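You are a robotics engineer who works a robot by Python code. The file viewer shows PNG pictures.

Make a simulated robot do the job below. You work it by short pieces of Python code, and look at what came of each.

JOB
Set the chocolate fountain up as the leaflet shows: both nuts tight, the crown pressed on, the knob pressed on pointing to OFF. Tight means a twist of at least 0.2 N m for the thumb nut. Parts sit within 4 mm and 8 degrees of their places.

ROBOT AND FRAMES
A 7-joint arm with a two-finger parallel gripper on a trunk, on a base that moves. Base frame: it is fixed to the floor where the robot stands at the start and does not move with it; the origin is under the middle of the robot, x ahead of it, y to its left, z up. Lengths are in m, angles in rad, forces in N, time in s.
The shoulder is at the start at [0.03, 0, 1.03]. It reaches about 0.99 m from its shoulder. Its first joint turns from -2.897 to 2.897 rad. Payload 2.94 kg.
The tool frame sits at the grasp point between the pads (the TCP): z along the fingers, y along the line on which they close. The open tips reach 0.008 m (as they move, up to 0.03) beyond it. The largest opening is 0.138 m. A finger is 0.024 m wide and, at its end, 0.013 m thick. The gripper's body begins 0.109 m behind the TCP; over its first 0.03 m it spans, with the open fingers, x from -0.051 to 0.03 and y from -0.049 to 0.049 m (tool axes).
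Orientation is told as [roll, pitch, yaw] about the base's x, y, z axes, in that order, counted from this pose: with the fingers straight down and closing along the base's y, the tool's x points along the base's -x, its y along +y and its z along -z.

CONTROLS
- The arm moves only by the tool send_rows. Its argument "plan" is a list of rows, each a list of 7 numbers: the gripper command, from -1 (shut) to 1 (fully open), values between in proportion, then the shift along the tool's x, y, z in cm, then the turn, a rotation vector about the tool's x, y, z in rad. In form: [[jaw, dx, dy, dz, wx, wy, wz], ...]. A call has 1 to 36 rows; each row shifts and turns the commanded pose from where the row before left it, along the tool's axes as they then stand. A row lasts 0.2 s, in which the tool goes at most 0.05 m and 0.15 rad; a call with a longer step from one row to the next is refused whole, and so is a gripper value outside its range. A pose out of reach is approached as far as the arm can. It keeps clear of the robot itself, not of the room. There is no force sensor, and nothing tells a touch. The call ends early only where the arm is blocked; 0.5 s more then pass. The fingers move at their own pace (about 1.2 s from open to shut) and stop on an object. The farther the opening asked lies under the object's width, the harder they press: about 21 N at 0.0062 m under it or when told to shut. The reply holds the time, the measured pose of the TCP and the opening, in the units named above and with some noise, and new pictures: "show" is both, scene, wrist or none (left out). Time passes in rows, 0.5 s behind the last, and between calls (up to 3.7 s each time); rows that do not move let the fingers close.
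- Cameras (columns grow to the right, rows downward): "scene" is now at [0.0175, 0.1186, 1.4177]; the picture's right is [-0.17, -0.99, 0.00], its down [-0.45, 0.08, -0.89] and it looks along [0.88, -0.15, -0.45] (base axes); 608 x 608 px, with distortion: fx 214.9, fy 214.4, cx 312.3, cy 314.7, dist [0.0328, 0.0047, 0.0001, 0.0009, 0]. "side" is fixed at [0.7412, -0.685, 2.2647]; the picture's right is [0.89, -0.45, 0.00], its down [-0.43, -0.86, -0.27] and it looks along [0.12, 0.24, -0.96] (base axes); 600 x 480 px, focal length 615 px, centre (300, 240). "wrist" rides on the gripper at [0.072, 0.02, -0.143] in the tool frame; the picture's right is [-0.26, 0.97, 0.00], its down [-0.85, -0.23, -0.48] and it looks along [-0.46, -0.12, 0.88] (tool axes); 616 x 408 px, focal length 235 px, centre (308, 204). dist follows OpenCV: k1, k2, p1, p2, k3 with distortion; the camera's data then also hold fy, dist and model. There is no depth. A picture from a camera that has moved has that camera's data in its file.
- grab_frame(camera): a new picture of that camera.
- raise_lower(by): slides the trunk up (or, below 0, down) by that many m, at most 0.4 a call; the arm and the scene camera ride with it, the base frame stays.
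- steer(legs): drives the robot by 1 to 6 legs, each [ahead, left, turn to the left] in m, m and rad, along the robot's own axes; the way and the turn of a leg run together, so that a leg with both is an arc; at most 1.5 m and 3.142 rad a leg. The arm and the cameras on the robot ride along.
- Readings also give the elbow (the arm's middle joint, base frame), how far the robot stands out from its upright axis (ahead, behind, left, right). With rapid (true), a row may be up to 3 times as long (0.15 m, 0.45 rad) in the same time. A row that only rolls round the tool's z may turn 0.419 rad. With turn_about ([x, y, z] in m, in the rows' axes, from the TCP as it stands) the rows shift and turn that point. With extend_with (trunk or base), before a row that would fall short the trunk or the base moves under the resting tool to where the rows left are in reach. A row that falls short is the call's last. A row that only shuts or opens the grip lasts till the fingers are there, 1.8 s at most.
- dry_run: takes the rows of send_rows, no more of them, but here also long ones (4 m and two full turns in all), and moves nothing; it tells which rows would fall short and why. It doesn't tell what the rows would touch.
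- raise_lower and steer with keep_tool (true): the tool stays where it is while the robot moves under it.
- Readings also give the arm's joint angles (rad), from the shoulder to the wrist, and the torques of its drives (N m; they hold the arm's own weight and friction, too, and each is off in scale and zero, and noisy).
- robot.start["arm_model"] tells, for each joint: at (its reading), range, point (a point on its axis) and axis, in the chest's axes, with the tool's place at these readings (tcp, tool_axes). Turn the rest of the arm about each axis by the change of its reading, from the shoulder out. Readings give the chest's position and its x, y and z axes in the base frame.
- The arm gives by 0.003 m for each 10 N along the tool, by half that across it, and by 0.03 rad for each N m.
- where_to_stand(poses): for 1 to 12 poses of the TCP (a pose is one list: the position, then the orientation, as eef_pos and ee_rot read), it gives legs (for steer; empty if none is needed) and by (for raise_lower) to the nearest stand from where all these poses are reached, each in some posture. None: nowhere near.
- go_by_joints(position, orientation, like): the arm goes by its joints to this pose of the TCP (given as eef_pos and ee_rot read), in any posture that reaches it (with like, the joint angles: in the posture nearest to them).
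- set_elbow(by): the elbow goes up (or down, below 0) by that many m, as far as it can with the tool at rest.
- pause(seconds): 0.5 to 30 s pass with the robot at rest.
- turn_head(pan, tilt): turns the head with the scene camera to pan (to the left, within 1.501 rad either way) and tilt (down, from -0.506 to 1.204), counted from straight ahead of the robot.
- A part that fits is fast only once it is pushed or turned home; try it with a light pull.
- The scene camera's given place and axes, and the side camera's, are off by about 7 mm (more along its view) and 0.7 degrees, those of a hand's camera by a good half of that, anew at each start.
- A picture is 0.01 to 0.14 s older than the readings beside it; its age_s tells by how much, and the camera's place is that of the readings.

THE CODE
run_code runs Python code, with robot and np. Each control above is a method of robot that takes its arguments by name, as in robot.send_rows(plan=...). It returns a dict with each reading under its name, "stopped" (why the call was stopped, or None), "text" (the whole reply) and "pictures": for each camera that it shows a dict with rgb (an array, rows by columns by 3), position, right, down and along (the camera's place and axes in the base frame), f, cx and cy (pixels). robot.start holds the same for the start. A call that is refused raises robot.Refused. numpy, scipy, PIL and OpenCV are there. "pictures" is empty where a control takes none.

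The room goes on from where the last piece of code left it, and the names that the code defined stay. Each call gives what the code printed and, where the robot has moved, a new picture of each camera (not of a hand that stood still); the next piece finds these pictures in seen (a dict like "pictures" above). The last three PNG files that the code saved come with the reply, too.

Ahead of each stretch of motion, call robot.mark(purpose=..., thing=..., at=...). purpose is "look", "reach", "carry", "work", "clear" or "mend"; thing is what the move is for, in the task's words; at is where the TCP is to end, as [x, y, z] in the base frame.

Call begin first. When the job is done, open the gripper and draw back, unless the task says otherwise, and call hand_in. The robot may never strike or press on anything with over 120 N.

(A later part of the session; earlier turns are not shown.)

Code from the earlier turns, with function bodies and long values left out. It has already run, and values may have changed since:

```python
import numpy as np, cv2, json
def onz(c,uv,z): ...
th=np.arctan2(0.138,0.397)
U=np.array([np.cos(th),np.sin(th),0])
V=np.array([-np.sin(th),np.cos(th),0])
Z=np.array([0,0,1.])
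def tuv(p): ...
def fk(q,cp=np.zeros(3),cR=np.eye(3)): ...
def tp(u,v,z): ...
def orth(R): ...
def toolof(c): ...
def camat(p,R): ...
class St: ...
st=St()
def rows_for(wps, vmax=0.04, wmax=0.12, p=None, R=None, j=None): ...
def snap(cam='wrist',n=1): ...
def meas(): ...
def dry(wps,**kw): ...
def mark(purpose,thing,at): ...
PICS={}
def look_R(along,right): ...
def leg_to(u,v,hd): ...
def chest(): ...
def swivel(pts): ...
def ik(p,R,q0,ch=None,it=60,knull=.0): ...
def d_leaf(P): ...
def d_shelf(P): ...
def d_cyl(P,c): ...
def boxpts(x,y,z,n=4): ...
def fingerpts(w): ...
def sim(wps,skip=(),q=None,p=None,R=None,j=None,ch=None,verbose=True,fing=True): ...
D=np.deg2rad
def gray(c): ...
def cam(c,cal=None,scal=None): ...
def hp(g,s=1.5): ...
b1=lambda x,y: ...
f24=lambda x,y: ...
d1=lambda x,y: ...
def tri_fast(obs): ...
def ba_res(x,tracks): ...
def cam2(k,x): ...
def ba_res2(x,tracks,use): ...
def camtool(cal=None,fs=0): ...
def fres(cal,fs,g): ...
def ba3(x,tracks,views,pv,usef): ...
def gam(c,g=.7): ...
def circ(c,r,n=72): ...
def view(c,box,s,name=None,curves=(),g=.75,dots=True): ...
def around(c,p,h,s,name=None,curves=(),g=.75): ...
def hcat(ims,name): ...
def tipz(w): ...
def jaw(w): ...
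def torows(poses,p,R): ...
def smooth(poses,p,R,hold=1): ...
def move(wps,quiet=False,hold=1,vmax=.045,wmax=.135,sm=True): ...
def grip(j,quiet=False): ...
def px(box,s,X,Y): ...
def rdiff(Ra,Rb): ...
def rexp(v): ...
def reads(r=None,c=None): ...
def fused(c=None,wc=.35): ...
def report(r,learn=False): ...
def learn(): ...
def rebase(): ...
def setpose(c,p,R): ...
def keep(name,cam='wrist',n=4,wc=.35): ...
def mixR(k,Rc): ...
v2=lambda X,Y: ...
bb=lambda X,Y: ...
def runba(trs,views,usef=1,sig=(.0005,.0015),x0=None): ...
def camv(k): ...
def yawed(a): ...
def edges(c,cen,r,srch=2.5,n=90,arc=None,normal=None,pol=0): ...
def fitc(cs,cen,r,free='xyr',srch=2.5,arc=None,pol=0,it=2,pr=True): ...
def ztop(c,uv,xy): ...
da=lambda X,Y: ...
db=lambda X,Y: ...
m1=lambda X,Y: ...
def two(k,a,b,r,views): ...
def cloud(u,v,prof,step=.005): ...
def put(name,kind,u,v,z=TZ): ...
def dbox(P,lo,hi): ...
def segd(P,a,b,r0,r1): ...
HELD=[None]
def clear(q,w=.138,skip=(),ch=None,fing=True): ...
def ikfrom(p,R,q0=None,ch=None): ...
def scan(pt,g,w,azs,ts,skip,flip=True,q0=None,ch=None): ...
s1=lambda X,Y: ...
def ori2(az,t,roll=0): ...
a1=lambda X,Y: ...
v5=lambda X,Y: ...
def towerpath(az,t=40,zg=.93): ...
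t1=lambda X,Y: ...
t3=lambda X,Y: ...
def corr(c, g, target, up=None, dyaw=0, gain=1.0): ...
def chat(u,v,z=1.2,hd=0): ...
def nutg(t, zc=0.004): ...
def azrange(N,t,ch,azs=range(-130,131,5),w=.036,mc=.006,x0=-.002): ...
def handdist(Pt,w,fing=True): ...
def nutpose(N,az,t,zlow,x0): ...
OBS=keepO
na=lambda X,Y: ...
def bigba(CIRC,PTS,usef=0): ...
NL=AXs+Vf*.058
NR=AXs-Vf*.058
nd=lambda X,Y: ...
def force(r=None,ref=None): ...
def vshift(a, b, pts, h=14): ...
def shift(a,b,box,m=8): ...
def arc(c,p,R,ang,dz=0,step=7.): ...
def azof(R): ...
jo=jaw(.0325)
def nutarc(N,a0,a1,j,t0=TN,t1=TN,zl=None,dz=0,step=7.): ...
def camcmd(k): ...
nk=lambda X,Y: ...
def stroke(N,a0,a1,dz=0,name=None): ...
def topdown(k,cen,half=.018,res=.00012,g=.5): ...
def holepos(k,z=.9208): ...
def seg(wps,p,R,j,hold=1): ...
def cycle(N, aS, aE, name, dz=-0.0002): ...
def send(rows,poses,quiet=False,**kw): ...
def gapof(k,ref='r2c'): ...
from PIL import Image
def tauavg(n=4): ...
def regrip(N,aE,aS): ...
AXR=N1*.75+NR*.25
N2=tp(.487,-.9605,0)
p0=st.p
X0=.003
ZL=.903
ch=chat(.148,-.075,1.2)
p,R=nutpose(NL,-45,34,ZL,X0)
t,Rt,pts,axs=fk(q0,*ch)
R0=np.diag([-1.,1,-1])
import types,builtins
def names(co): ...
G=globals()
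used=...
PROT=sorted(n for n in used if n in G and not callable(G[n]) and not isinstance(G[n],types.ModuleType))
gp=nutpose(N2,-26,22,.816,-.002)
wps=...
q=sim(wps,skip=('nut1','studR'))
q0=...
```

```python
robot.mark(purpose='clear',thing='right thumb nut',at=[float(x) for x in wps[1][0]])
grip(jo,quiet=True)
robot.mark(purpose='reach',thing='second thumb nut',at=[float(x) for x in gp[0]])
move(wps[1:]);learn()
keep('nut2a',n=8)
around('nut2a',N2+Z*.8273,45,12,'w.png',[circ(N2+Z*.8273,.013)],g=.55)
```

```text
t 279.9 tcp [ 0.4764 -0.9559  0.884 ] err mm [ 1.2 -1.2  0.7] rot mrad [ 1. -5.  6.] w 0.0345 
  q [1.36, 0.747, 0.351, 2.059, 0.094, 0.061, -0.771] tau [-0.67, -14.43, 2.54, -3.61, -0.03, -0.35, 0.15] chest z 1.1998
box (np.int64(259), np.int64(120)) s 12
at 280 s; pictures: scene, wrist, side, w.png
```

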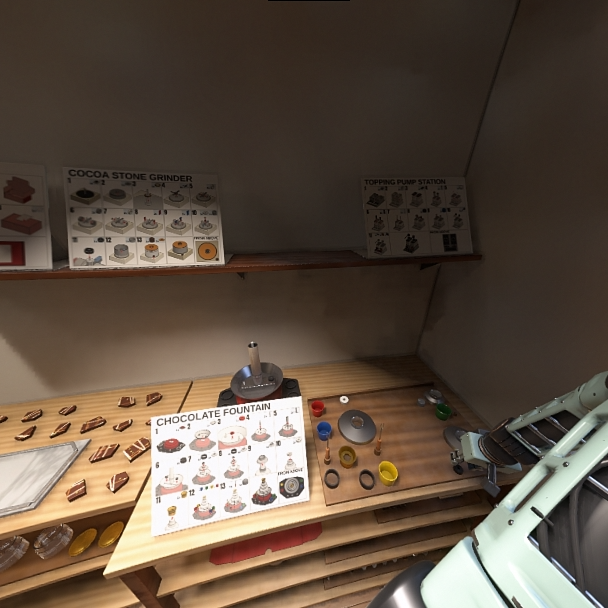

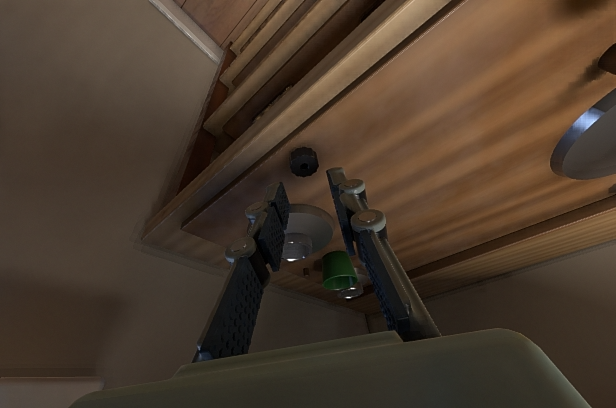

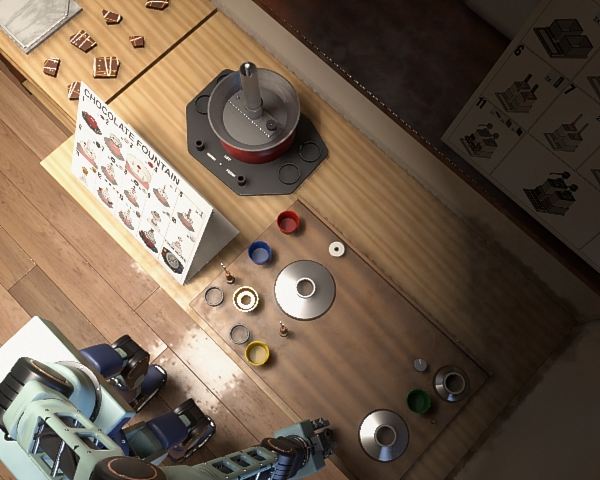

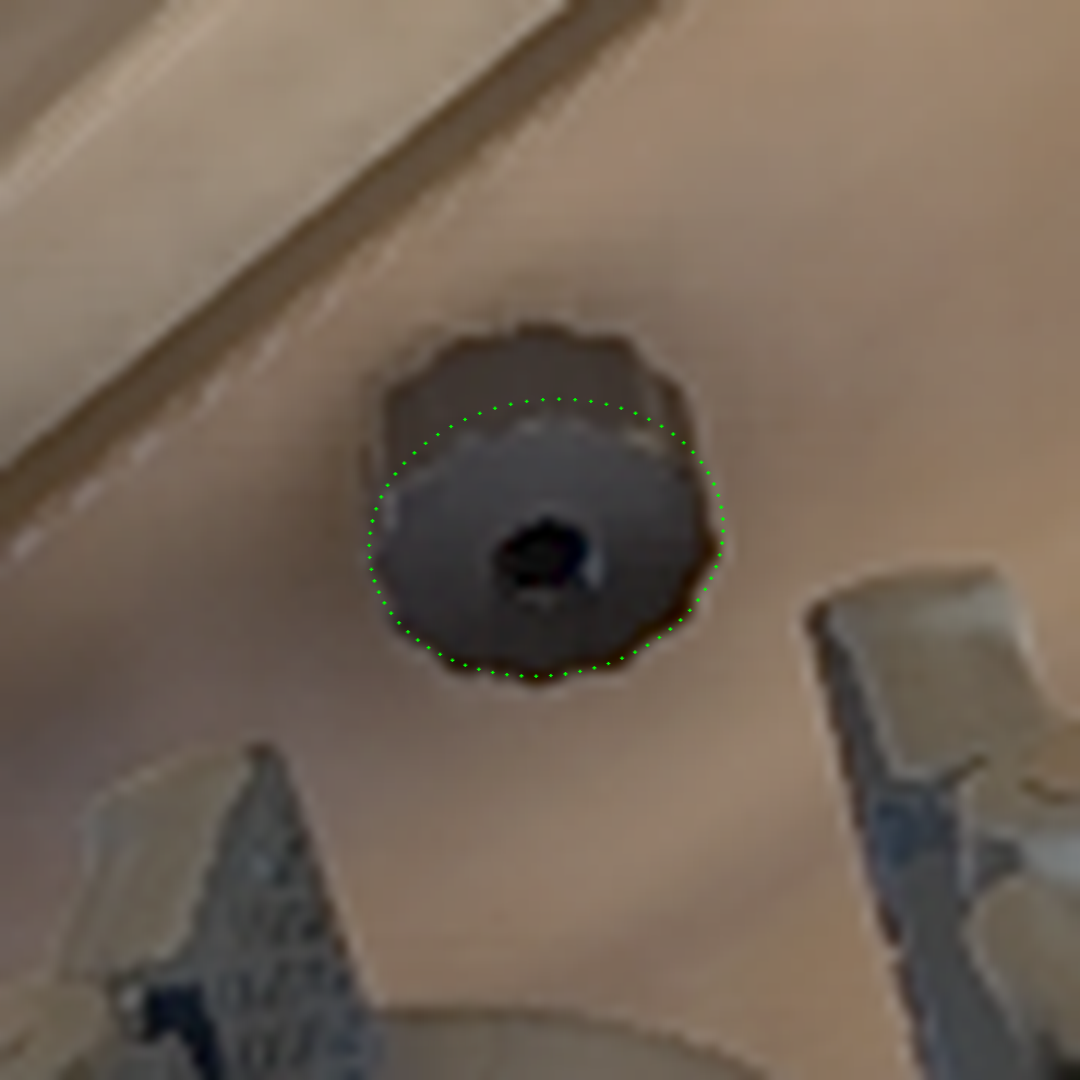

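```python
uv=px((259,120),12,546,556)
N2=onz(cam('nut2a'),uv,.8273)*[1,1,0];print(tuv(N2))
gp=nutpose(N2,-26,22,.816,-.002)
c=PICS['nut2a'];off=st.p-c['tool'][0];print(np.round(tuv(off)*1e3,1))
robot.mark(purpose='reach',thing='second thumb nut',at=[float(x) for x in gp[0]])
move([(gp[0]+off+Z*.022,gp[1],None,.02),(gp[0]+off,gp[1],None,.012)]);keep('nut2b',n=6)
grip(-1);keep('nut2c',n=8)
ims=[view(PICS[k],(260,150,360,230),7,g=.5) for k in ('nut1c','nut2c')]
Image.fromarray(np.hstack(ims)).save('w.png')
```

```text
[ 0.4878 -0.9613  0.    ]
[-0.4  0.4 -0.2]
t 281.2 tcp [ 0.4766 -0.9555  0.8481] err mm [ 1.  -0.3  0. ] rot mrad [ 3.  5. -3.] w 0.0345 
  q [1.328, 0.838, 0.319, 2.032, 0.087, -0.002, -0.77] tau [-0.05, -15.24, 2.64, -3.29, -0.19, -0.18, 0.04] chest z 1.1998
t 281.7 tcp [ 0.4767 -0.9554  0.8482] err mm [ 1.  -0.3  0.1] rot mrad [ 2.  5. -3.] w 0.0251 
  q [1.328, 0.838, 0.319, 2.032, 0.087, -0.002, -0.77] tau [-0.04, -14.46, 2.8, -4.0, -0.09, -0.19, 0.02] chest z 1.1998
at 282 s; pictures: scene, wrist, side, w.png
```

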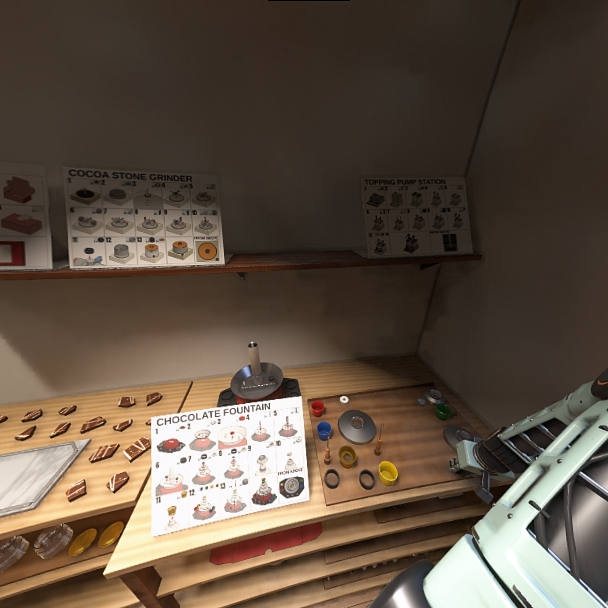

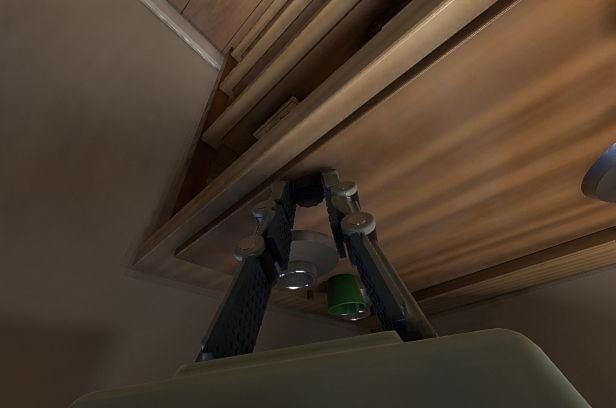

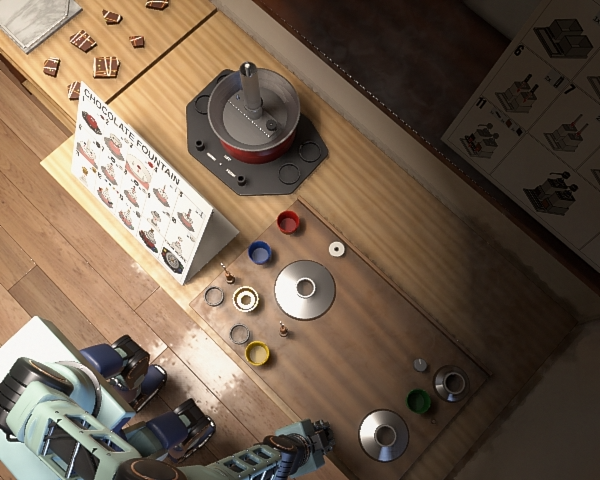

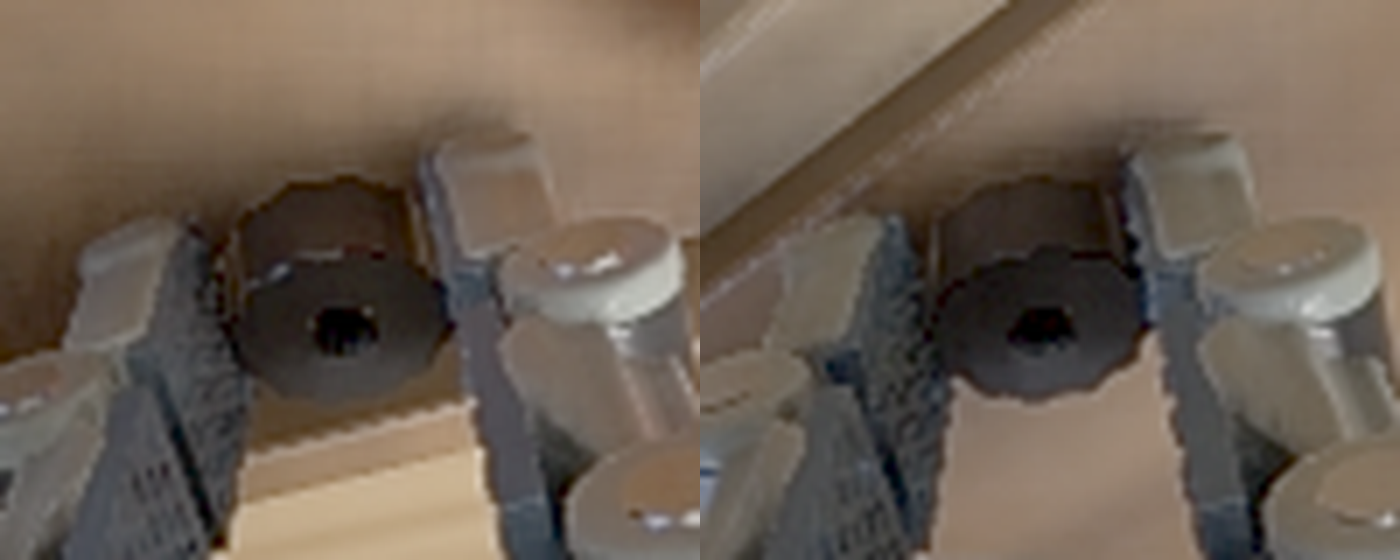

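```python
c=PICS['nut2c'];pt,Rt=c['tool']
top=onz(cam('nut2c'),px((260,150),7,1042-700,328),.8273);gN2=Rt.T@(top-pt);upN2=Rt.T@Z;print(np.round(gN2,4),upN2)
c1=PICS['nut1c'];top1=onz(cam('nut1c'),px((260,150),7,345,330),.8273);print(np.round(c1['tool'][1].T@(top1-c1['tool'][0]),4))
del OBS['nut2']
pc=tp(.80,-.645,1.05)
wps=[(st.p+Z*.06,st.R,-1),(tp(.58,-.86,1.02),None,None),(pc,None,None)]
q=sim([w[:2]+(jaw(.025),) for w in wps])
for v_ in np.arange(-.547,-.1,.05):
    print(round(v_,3),sorted([(round(float(x),3),k) for k,x in clear(q,.025,(),chat(.146,v_)).items()])[:3])
print(leg_to(.143,-.13,th))
```

```text
[-0.0049 -0.0001  0.0244] [-0.3707  0.0001 -0.9287]
[-0.0051  0.0002  0.0241]
n 29 ikerr 0.0000 q [-0.    0.6  -0.15  1.6  -0.08  0.59  0.41] limit margin 0.46 clear [((0.045, 0), 'table')]
-0.547 [(0.105, 'leaf'), (0.167, 'shelf'), (0.174, 'red')]
-0.497 [(0.082, 'leaf'), (0.166, 'red'), (0.167, 'shelf')]
-0.447 [(0.07, 'leaf'), (0.157, 'bowl'), (0.165, 'red')]
-0.397 [(0.07, 'leaf'), (0.126, 'bowl'), (0.16, 'tower')]
-0.347 [(0.07, 'leaf'), (0.106, 'bowl'), (0.118, 'tower')]
-0.297 [(0.07, 'leaf'), (0.082, 'tower'), (0.099, 'bowl')]
-0.247 [(0.059, 'tower'), (0.07, 'leaf'), (0.1, 'bowl')]
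-0.197 [(0.058, 'tower'), (0.07, 'leaf'), (0.099, 'bowl')]
-0.147 [(0.07, 'leaf'), (0.08, 'tower'), (0.1, 'bowl')]
[-0.0017535040028405517, 0.4167213255987548, -0.006942156943001265]
at 282 s; pictures: none, as the robot has not moved
```

```python
robot.mark(purpose='carry',thing='second thumb nut',at=[float(x) for x in nutpose(NL,-26,22,.93,-.002)[0]])
move(wps)
leg=leg_to(.143,-.13,th)
r=robot.steer(legs=[leg]);st.last=r;print(r['stopped'],r['robot x, y, heading'],tuv(np.array(r['chest position'])))
rebase();print(tuv(st.p),azof(st.R))
keep('nut2d',n=8);keep('D4','side',n=6)
around('nut2d',NL+Z*.914,70,8,'w.png',[NL+Z*.914,circ(AXR+Z*.916,.013),circ(tp(.9043,-.3112,.948),.0235)],g=.6)
```

```text
t 285.5 tcp [ 0.8031 -0.6464  1.0496] err mm [ 3.1 -1.4 -0.4] rot mrad [ 1. -1.  2.] w 0.0251 
  q [-0.002, 0.607, -0.154, 1.588, -0.073, 0.592, 0.403] tau [-0.39, -15.9, -0.87, -7.65, -0.27, -0.29, 0.09] chest z 1.1998
None [0.1785, -0.0747, 0.34] [ 0.1424 -0.1307  1.1992]
[ 0.7983 -0.2313  1.0496] -26.19892381627054
box (np.int64(264), np.int64(102)) s 8
at 290 s; pictures: scene, wrist, side, w.png
```

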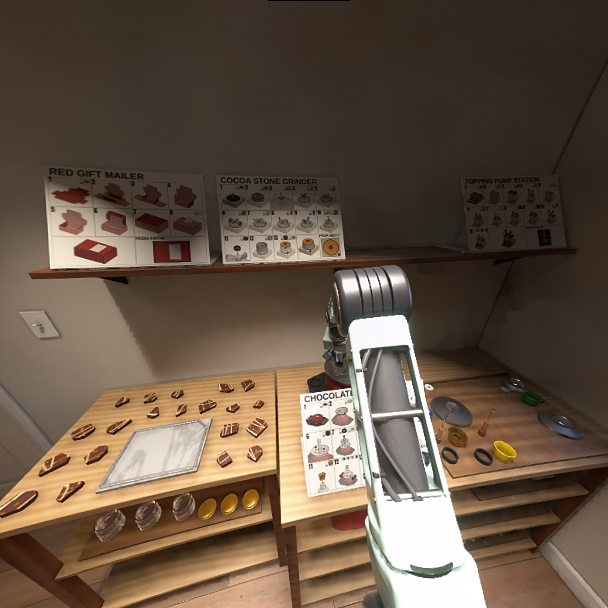

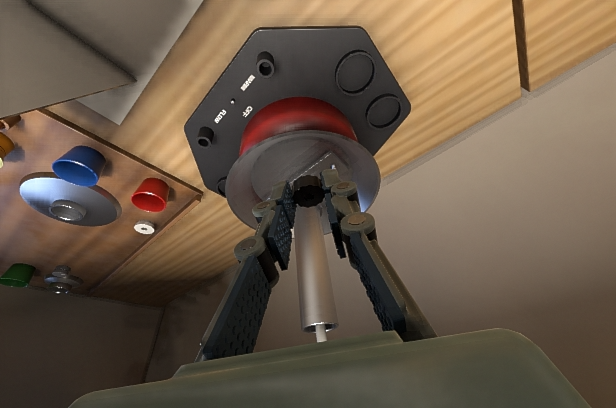

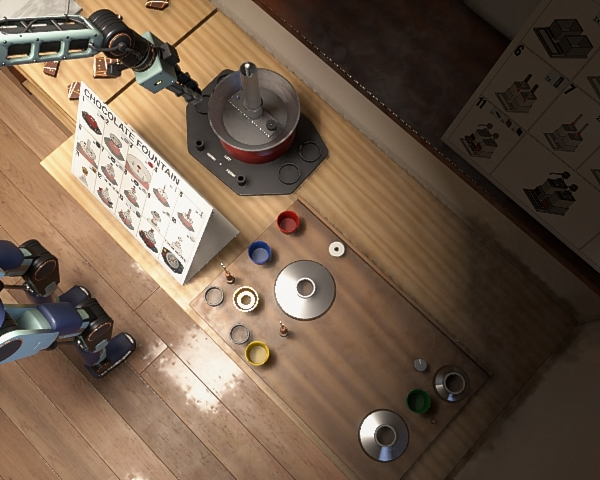

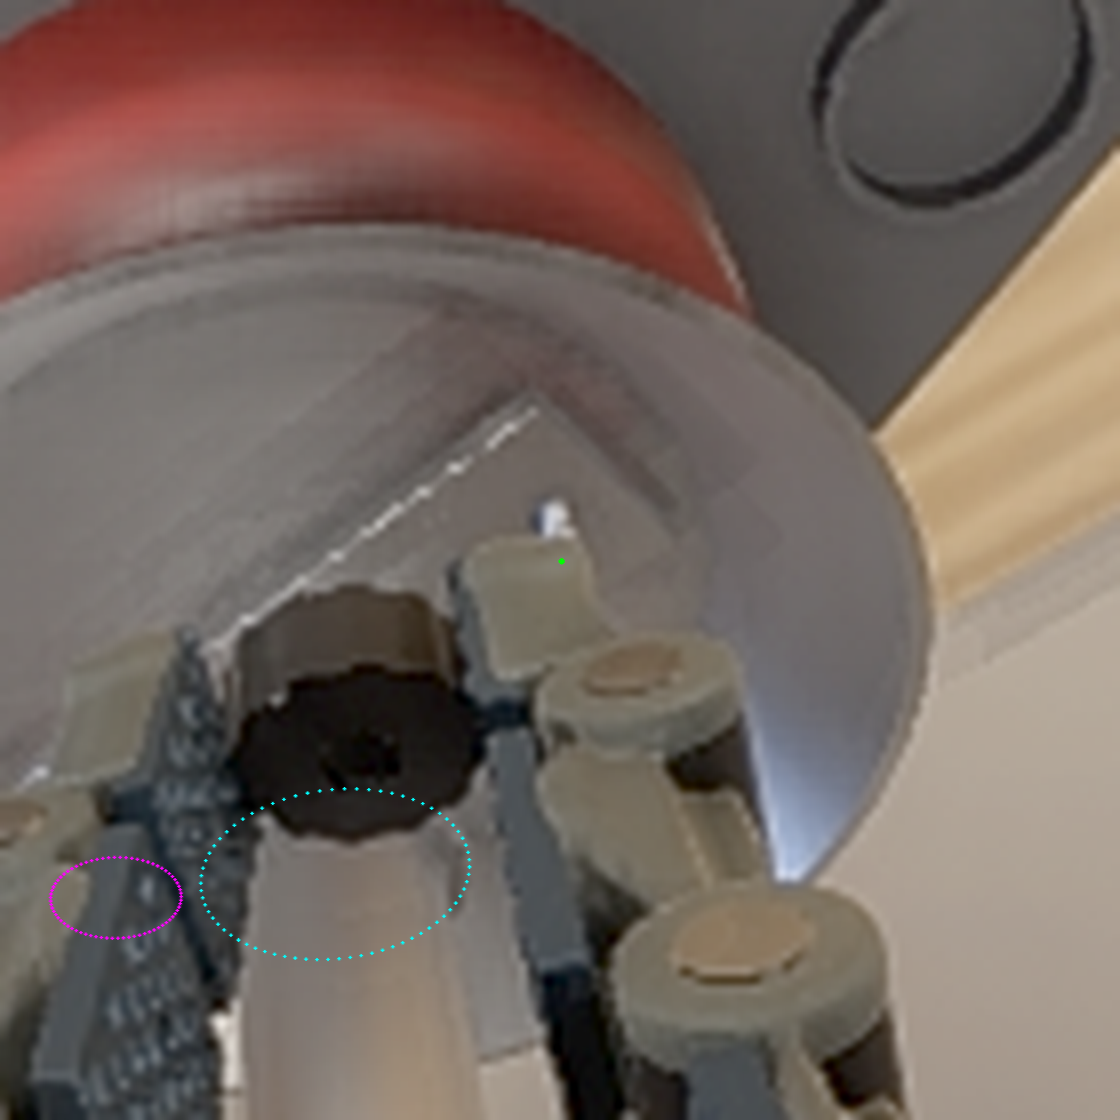

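```python
Rn=ori2(-28,22);hp=NL+Z*.946-Rn@gN2
wps=[(hp+Z*.04-U*.015+V*.008,Rn,-1),(hp,Rn,-1,.02)]
q=sim([w[:2]+(jaw(.025),) for w in wps]+[(hp-Z*.028,Rn,jaw(.025))],skip=('studL',))
move(wps);learn()
keep('nut2e',n=8)
around('nut2e',NL+Z*.914,45,12,'w.png',[NL+Z*.914,NL+Z*.899],g=.6)
```

```text
n 10 ikerr 0.0000 q [ 0.03  1.02 -0.14  1.16 -0.04  0.61  0.44] limit margin 1.04 clear [((0.008, 9), 'flange'), ((0.009, 7), 'tower'), ((0.009, 9), 'bowl'), ((0.04, 9), 'motor')]
t 291.3 tcp [ 0.8901 -0.2479  0.9657] err mm [ 0.7 -1.1 -1.1] rot mrad [-1. -4.  4.] w 0.0251 
  q [0.035, 0.972, -0.143, 1.166, -0.044, 0.648, 0.424] tau [0.33, -21.1, -1.19, -7.42, -0.31, -0.49, 0.01] chest z 1.2005
box (np.int64(260), np.int64(124)) s 12
at 291 s; pictures: scene, wrist, side, w.png
```

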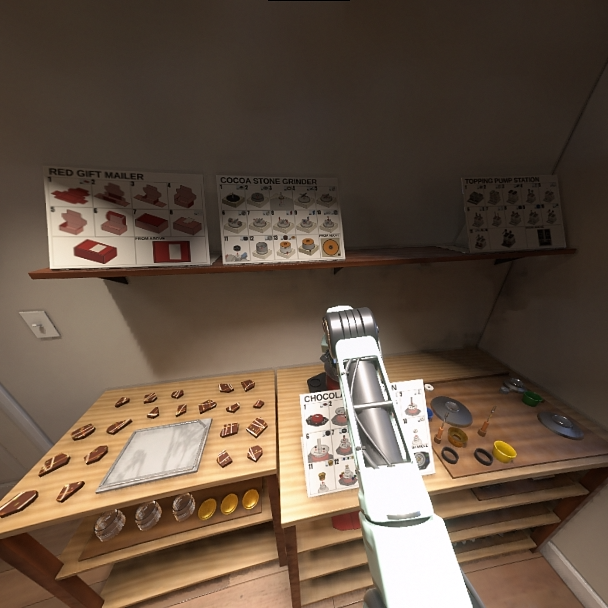

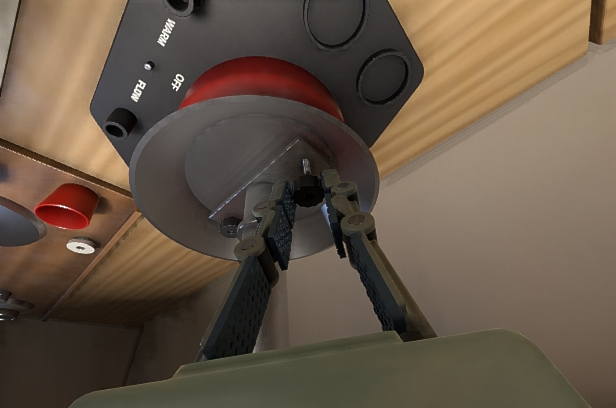

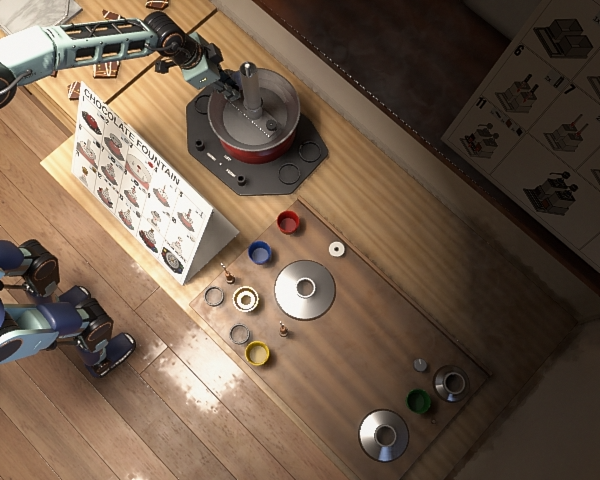

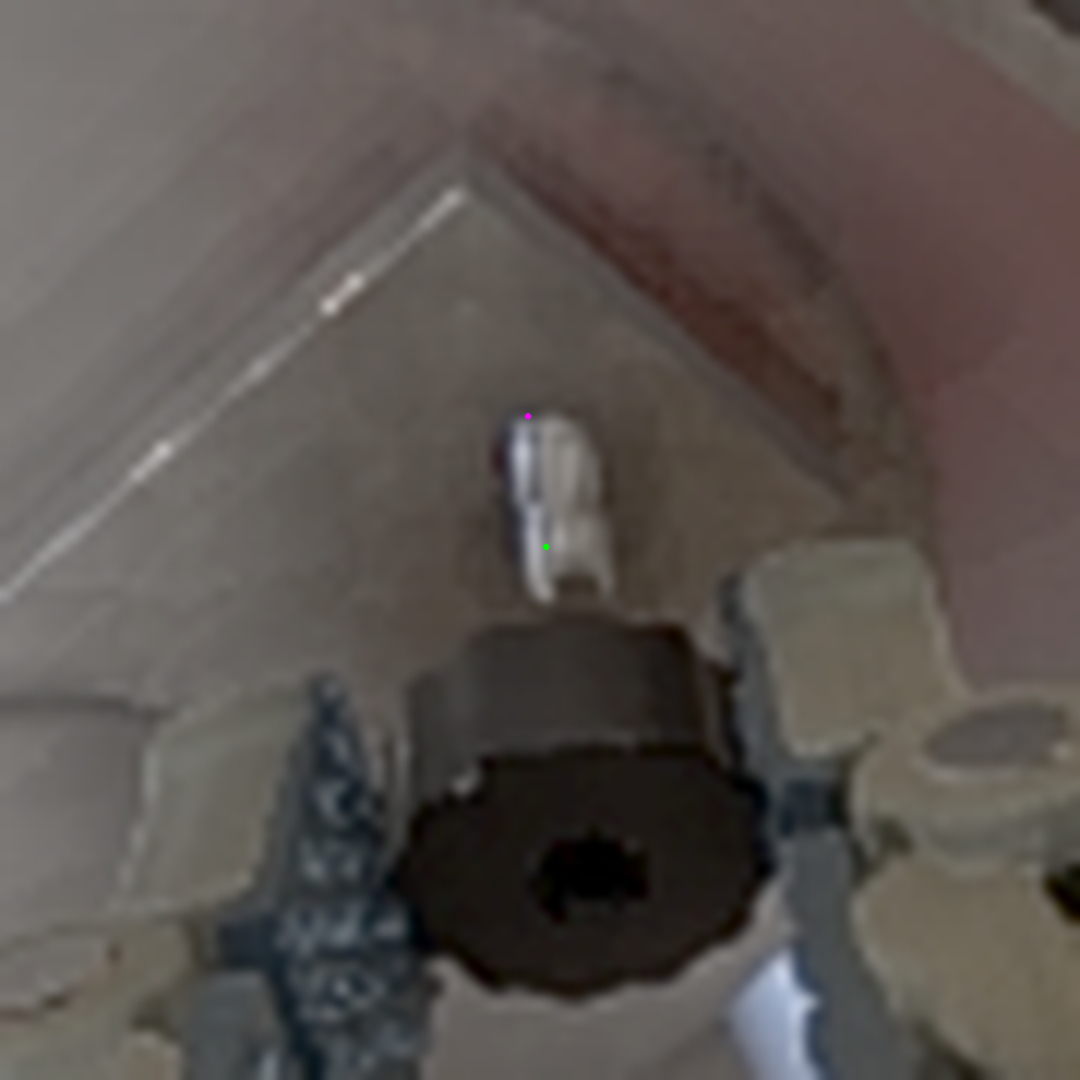

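```python
AXb=tp(.9043,-.3112,0)
for k in ('nut1d','nut1e','nut1k','r28h','nut2d','nut2e'):
    print(k,end=' ');fitc(k,AXb+Z*.919,.113,'xyz',srch=5,it=3)
    print('   ',end=' ');fitc(k,AXb+Z*.919,.113,'xy',srch=5,it=3)
view('nut2e',(60,0,460,280),3.5,'w.png',[circ(AXb+Z*.919,.113),circ(tp(.9087,-.3694,.916),.013),circ(tp(.938,-.162,.816),.026),circ(tp(.858,-.165,.816),.026),circ(tp(.7745,-.3889,.8375),.012),tp(.7711,-.3167,.819)],g=.6);
```

```text
nut1d circle [ 0.9044 -0.308   0.9189] r 0.1130 inl 67/81
    circle [ 0.9044 -0.3081  0.919 ] r 0.1130 inl 66/81
nut1e circle [ 0.9049 -0.308   0.9175] r 0.1130 inl 56/73
    circle [ 0.9047 -0.3086  0.919 ] r 0.1130 inl 30/80
nut1k circle [ 0.9045 -0.3079  0.9199] r 0.1130 inl 46/80
    circle [ 0.9041 -0.307   0.919 ] r 0.1130 inl 36/78
r28h circle [ 0.9065 -0.3084  0.9186] r 0.1130 inl 54/83
    circle [ 0.9064 -0.3087  0.919 ] r 0.1130 inl 52/79
nut2d circle [ 0.9082 -0.3132  0.9168] r 0.1130 inl 56/72
    circle [ 0.9073 -0.3124  0.919 ] r 0.1130 inl 38/76
nut2e circle [ 0.9072 -0.3136  0.9183] r 0.1130 inl 72/84
    circle [ 0.9072 -0.3132  0.919 ] r 0.1130 inl 48/83
at 291 s; pictures: w.png
```

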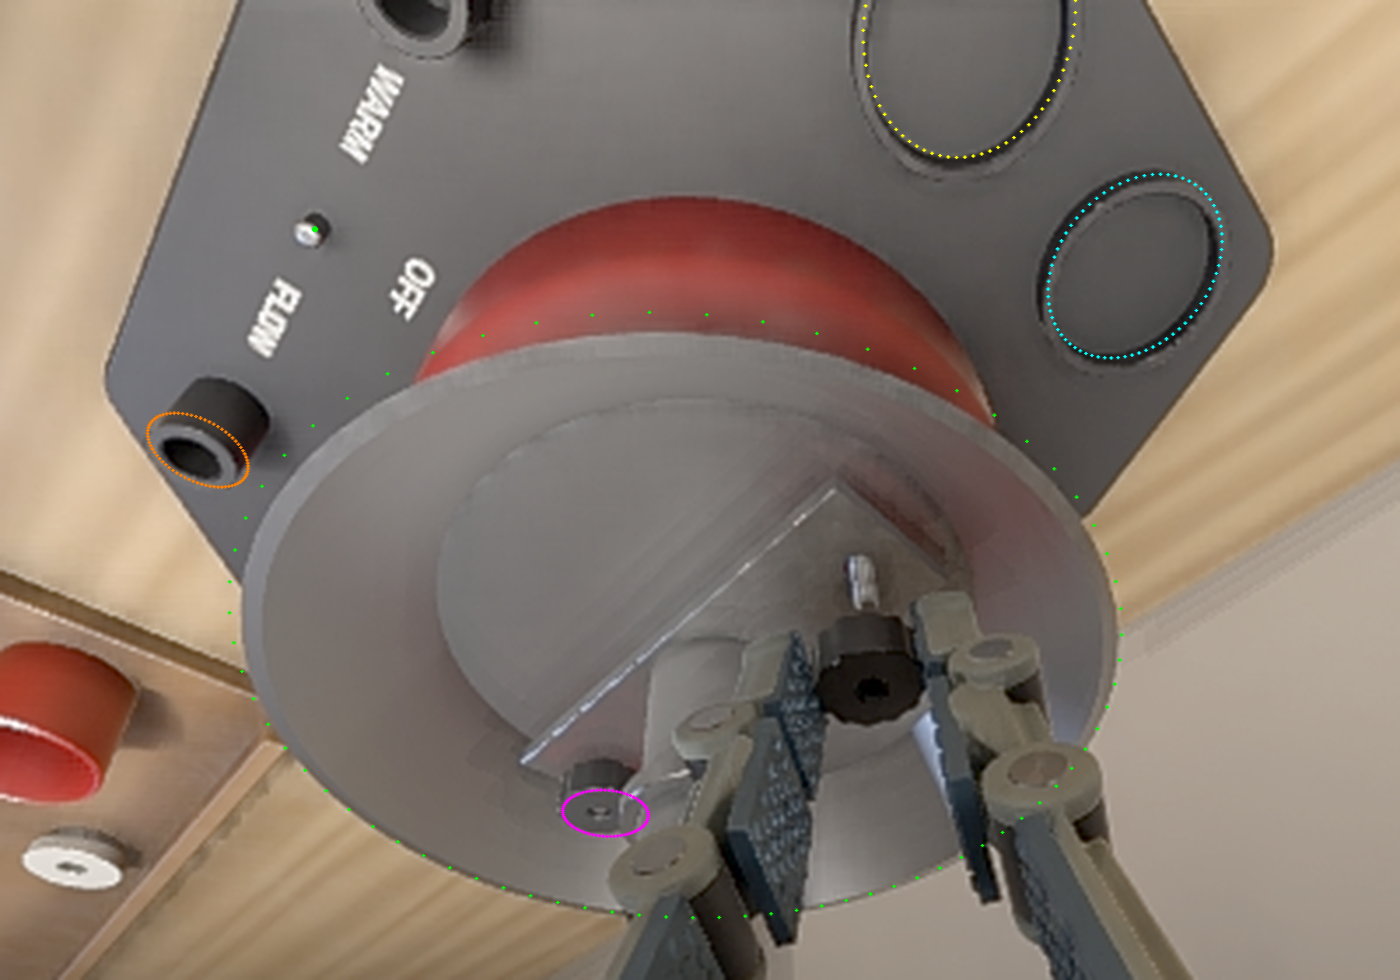

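```python
cc=cam('nut2e');b=(260,124)
print('top',tuv(onz(cc,px(b,12,571,590),.914)),'base',tuv(onz(cc,px(b,12,552,455),.899)))
pt,Rt=PICS['nut2e']['tool'];print('nut axis',tuv(pt+Rt@gN2),'tilt',np.round(tuv(Rt@upN2),3), 'hole',tuv(onz(cc,px(b,12,590,877),(pt+Rt@gN2)[2])))
i1=view('nut1d',(275,135,335,210),13,curves=[NR+Z*.914,NR+Z*.899],g=.6)
S2=onz(cc,px(b,12,571,590),.914)*[1,1,0]
i2=view('nut2e',(275,135,335,210),13,curves=[S2+Z*.914,S2+Z*.899],g=.6)
Image.fromarray(np.hstack([i1,i2])).save('w.png')
for k in ('nut1d','nut1e','nut1f','nut1g','nut1h'):
    c=PICS[k];print(k,tuv(c['tool'][0]+c['tool'][1]@np.array([-.0051,.0002,.0241])),c['r']['joint torques'])
```

```text
top [ 0.9058 -0.2548  0.914 ] base [ 0.9054 -0.2545  0.899 ]
nut axis [ 0.9021 -0.2542  0.9451] tilt [-0.007  0.003  1.   ] hole [ 0.9024 -0.2542  0.9451]
nut1d [ 0.9066 -0.3689  0.9441] [0.57, -21.93, 1.68, -7.56, 0.4, -0.05, 0.0]
nut1e [ 0.9075 -0.3669  0.9254] [1.0, -21.39, 0.48, -7.81, -0.13, 0.23, 0.1]
nut1f [ 0.9077 -0.3678  0.9223] [0.12, -21.74, 0.57, -7.56, -0.05, 0.05, 0.1]
nut1g [ 0.908  -0.3676  0.9207] [0.66, -21.94, 0.34, -7.64, -0.17, 0.23, 0.08]
nut1h [ 0.9071 -0.3669  0.9177] [0.72, -20.12, 0.47, -5.99, -0.27, -0.1, 0.06]
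at 291 s; pictures: w.png
```

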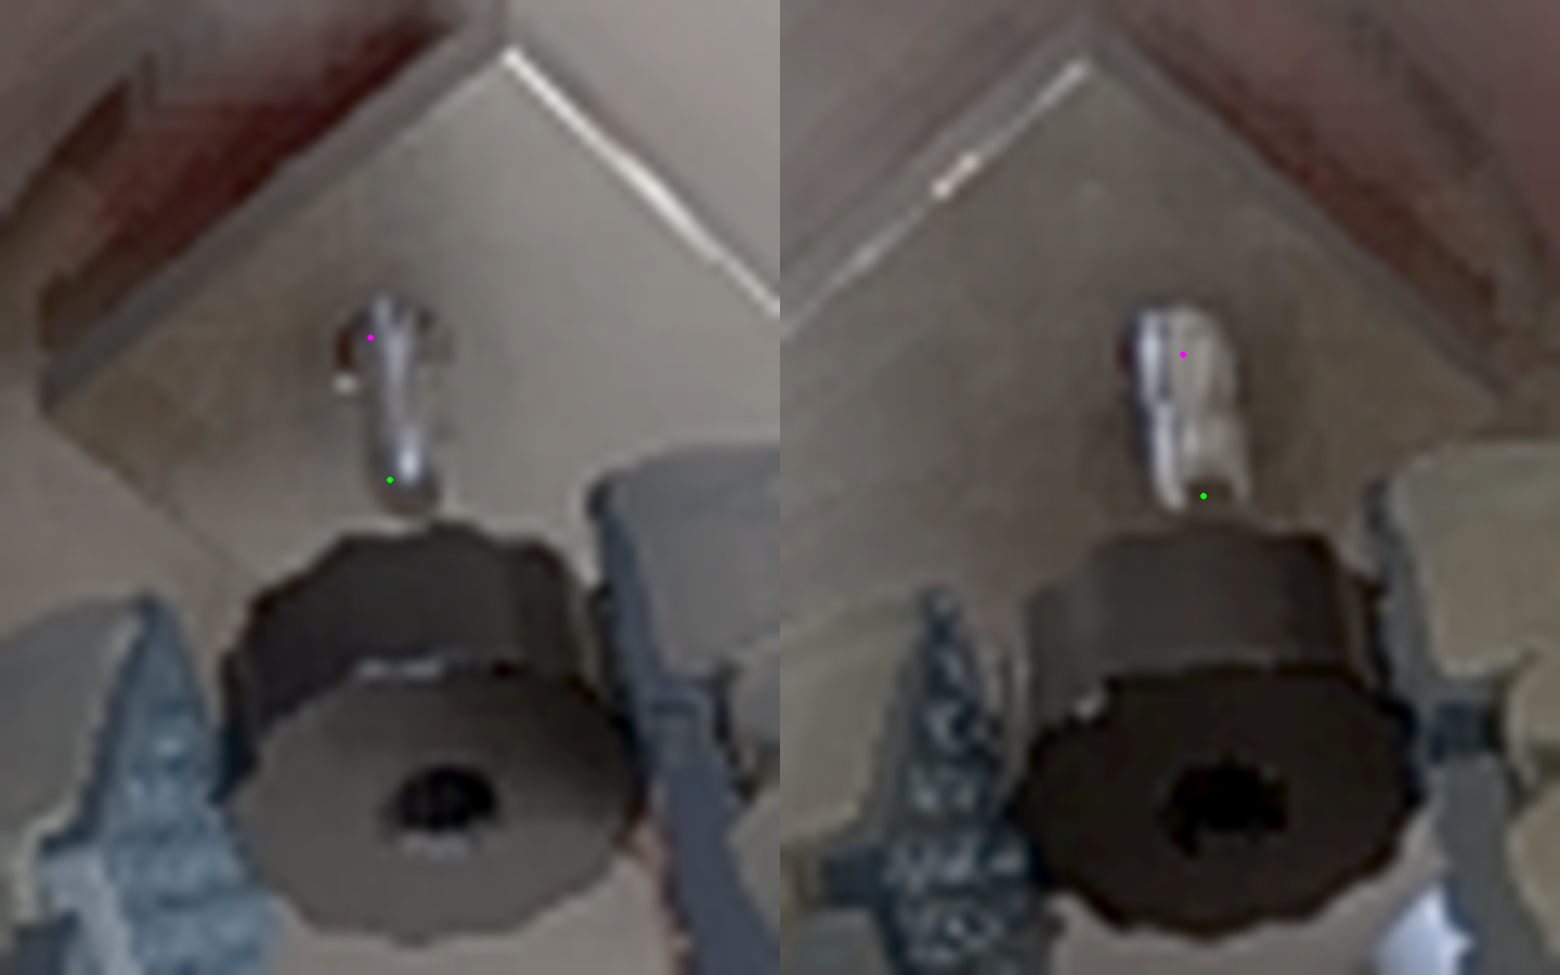

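```python
c1=PICS['nut1d'];d1=onz(cam('nut1d'),px((275,135),13,408,490),.914)-(c1['tool'][0]+c1['tool'][1]@np.array([-.0051,.0002,.0241]));print('nut1 calc',np.round(tuv(d1)*1e3,1))
S2=.5*(onz(cc,px(b,12,571,590),.914)+onz(cc,px(b,12,552,455),.899))*[1,1,0]
hole=.5*(onz(cc,px(b,12,590,877),(pt+Rt@gN2)[2])+pt+Rt@gN2)
d2=(S2-hole)*[1,1,0];print('corr',np.round(tuv(d2)*1e3,1))
pa=st.p+d2+Z*(.9345-hole[2]);pb=st.p+d2+Z*(.9255-hole[2])
robot.mark(purpose='carry',thing='second thumb nut',at=[float(x) for x in pb-Z*.006])
move([(pa,None,None,.006),(pb,None,None,.004)],hold=2)
keep('nut2f',n=8)
ims=[view(PICS[k],(275,135,335,210),13,g=.6) for k in ('nut1e','nut2f')]
Image.fromarray(np.hstack(ims)).save('w.png')
```

```text
nut1 calc [  0.3   1.3 -30.1]
corr [ 3.4 -0.5 -0. ]
t 293.2 tcp [ 0.8936 -0.2478  0.9495] err mm [ 0.6 -0.   2.8] rot mrad [-1. -5.  4.] w 0.0251 
  q [0.035, 1.009, -0.145, 1.148, -0.044, 0.627, 0.428] tau [0.08, -18.76, -0.93, -6.06, -0.24, 0.05, 0.03] chest z 1.2006
at 293 s; pictures: scene, wrist, side, w.png
```

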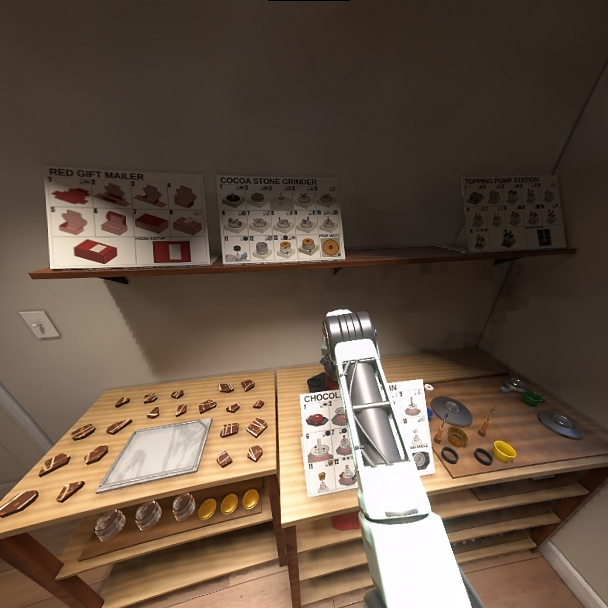

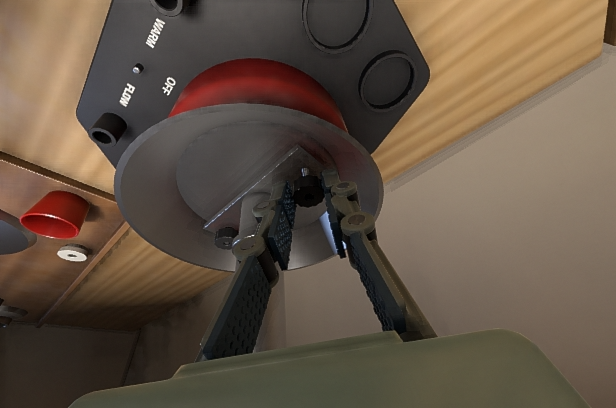

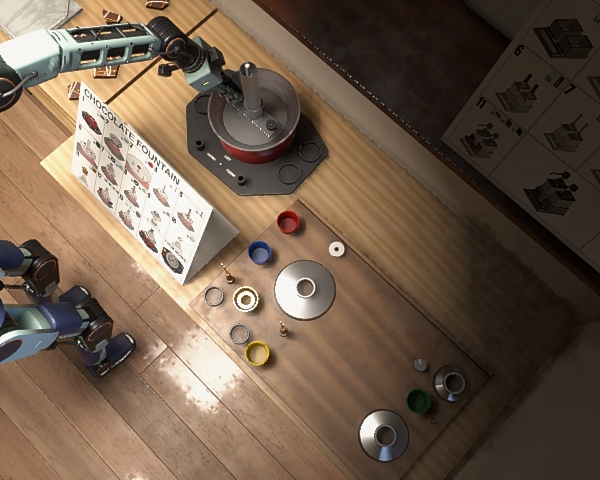

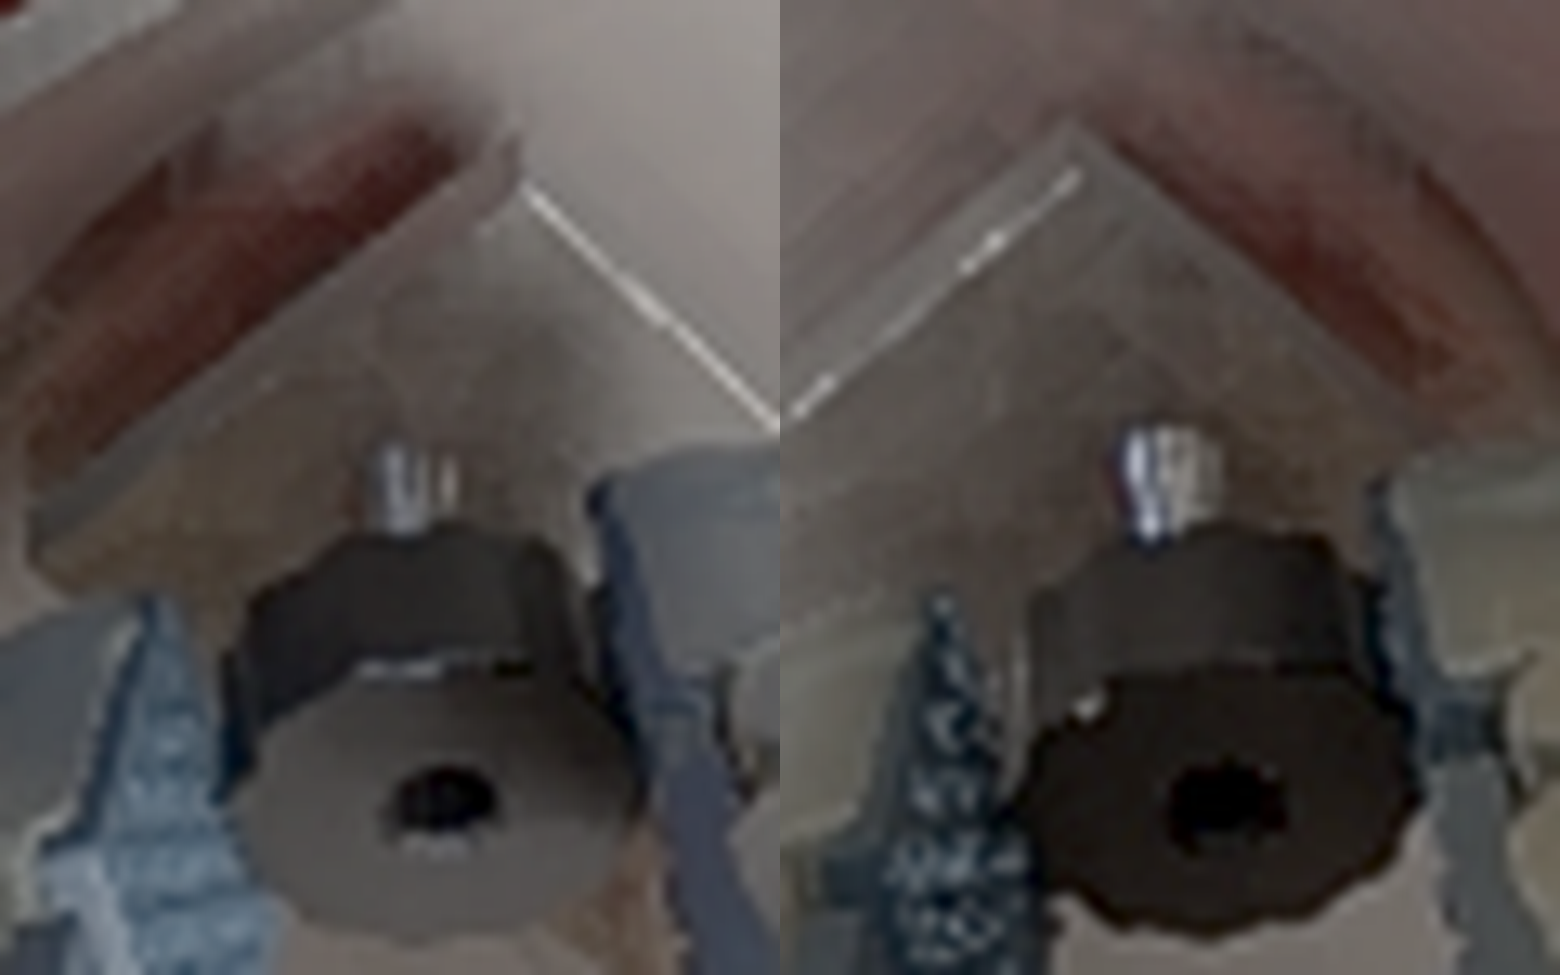

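```python
print(force(st.last,PICS['nut2e']['r']['joint torques']))
keep('nut2f',n=10,wc=0)
b2=(275,135)
for k,g_,base in (('nut1d',np.array([-.0051,.0002,.0241]),(390,345)),('nut1e',np.array([-.0051,.0002,.0241]),(410,482)),('nut2e',gN2,(402,352)),('nut2f',gN2,(390,468))):
    c=PICS[k];ax=c['tool'][0]+c['tool'][1]@g_;s_=onz(cam(k),px(b2,13,*base),.899);d_=s_-ax;a_=D(azof(c['tool'][1]));F_=U*np.cos(a_)+V*np.sin(a_)
    print(k,'top z %.4f'%ax[2],'fwd %.1f left %.1f'%(d_@F_*1e3,d_@np.cross(Z,F_)*1e3),tuv(s_),tuv(ax))
    fitc(k,AXb+Z*.919,.113,'xyz',srch=5,it=3)
ims=[view(PICS[k],(293,155,317,185),30,g=.6) for k in ('nut1e','nut2f')]
Image.fromarray(np.hstack(ims)).save('w.png')
```

```text
[-0.7   0.46 -2.68 -0.09  0.09 -0.07]
nut1d top z 0.9441 fwd 1.1 left 0.4 [ 0.9066 -0.3677  0.899 ] [ 0.9066 -0.3689  0.9441]
circle [ 0.9044 -0.308   0.9189] r 0.1130 inl 67/81
nut1e top z 0.9254 fwd -2.6 left 1.0 [ 0.9055 -0.3688  0.899 ] [ 0.9075 -0.3669  0.9254]
circle [ 0.9049 -0.308   0.9175] r 0.1130 inl 56/73
nut2e top z 0.9451 fwd 3.3 left 1.2 [ 0.9055 -0.2547  0.899 ] [ 0.9021 -0.2542  0.9451]
circle [ 0.9072 -0.3136  0.9183] r 0.1130 inl 72/84
nut2f top z 0.9287 fwd -0.7 left -0.1 [ 0.9051 -0.2541  0.899 ] [ 0.9058 -0.2543  0.9287]
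circle [ 0.9073 -0.3131  0.9188] r 0.1130 inl 61/78
at 293 s; pictures: w.png
```

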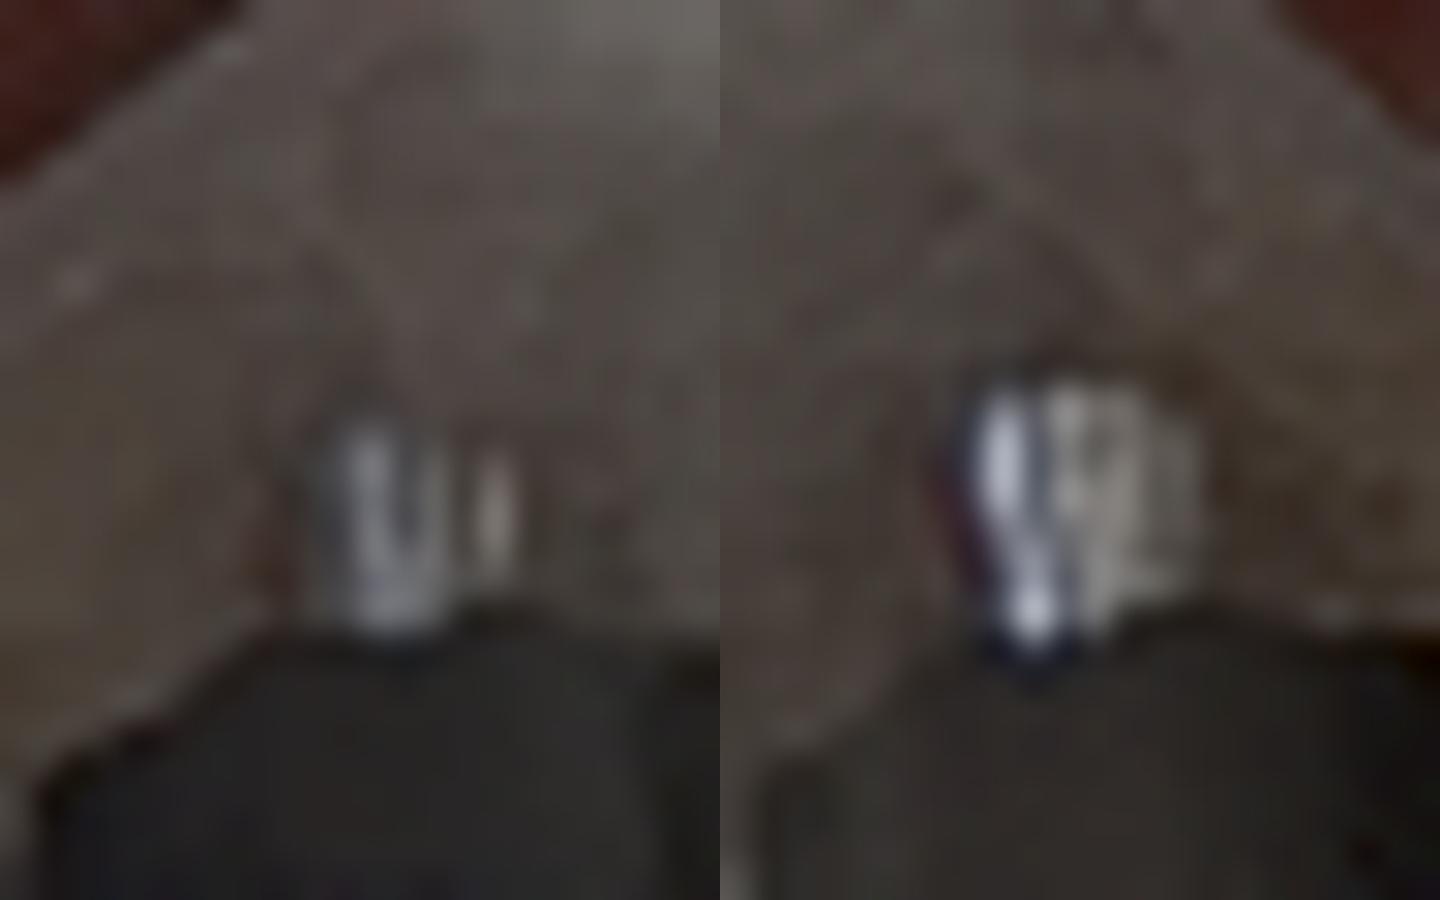

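```python
a_=D(azof(st.R));F_=U*np.cos(a_)+V*np.sin(a_);L_=np.cross(Z,F_)
move([(st.p-L_*.0014+F_*.0004,None,None,.0008)],hold=2)
keep('nut2g',n=10,wc=0);print(force(st.last,PICS['nut2e']['r']['joint torques']))
fitc('nut2g',AXb+Z*.919,.113,'xyz',srch=5,it=3)
ims=[view(PICS[k],(293,155,317,185),20,g=.6) for k in ('nut1e','nut2f','nut2g')]
Image.fromarray(np.hstack(ims)).save('w.png')
```

```text
t 294.5 tcp [ 0.8919 -0.2485  0.9468] err mm [-0.8  0.7  0.2] rot mrad [ 1. -4.  4.] w 0.0251 
  q [0.038, 1.009, -0.141, 1.152, -0.042, 0.623, 0.424] tau [0.69, -19.93, -1.67, -6.62, -0.43, 0.17, 0.05] chest z 1.2005
[-1.54 -0.23 -0.45 -0.12  0.19 -0.12]
circle [ 0.9062 -0.3133  0.9181] r 0.1130 inl 64/80
at 295 s; pictures: scene, wrist, side, w.png
```

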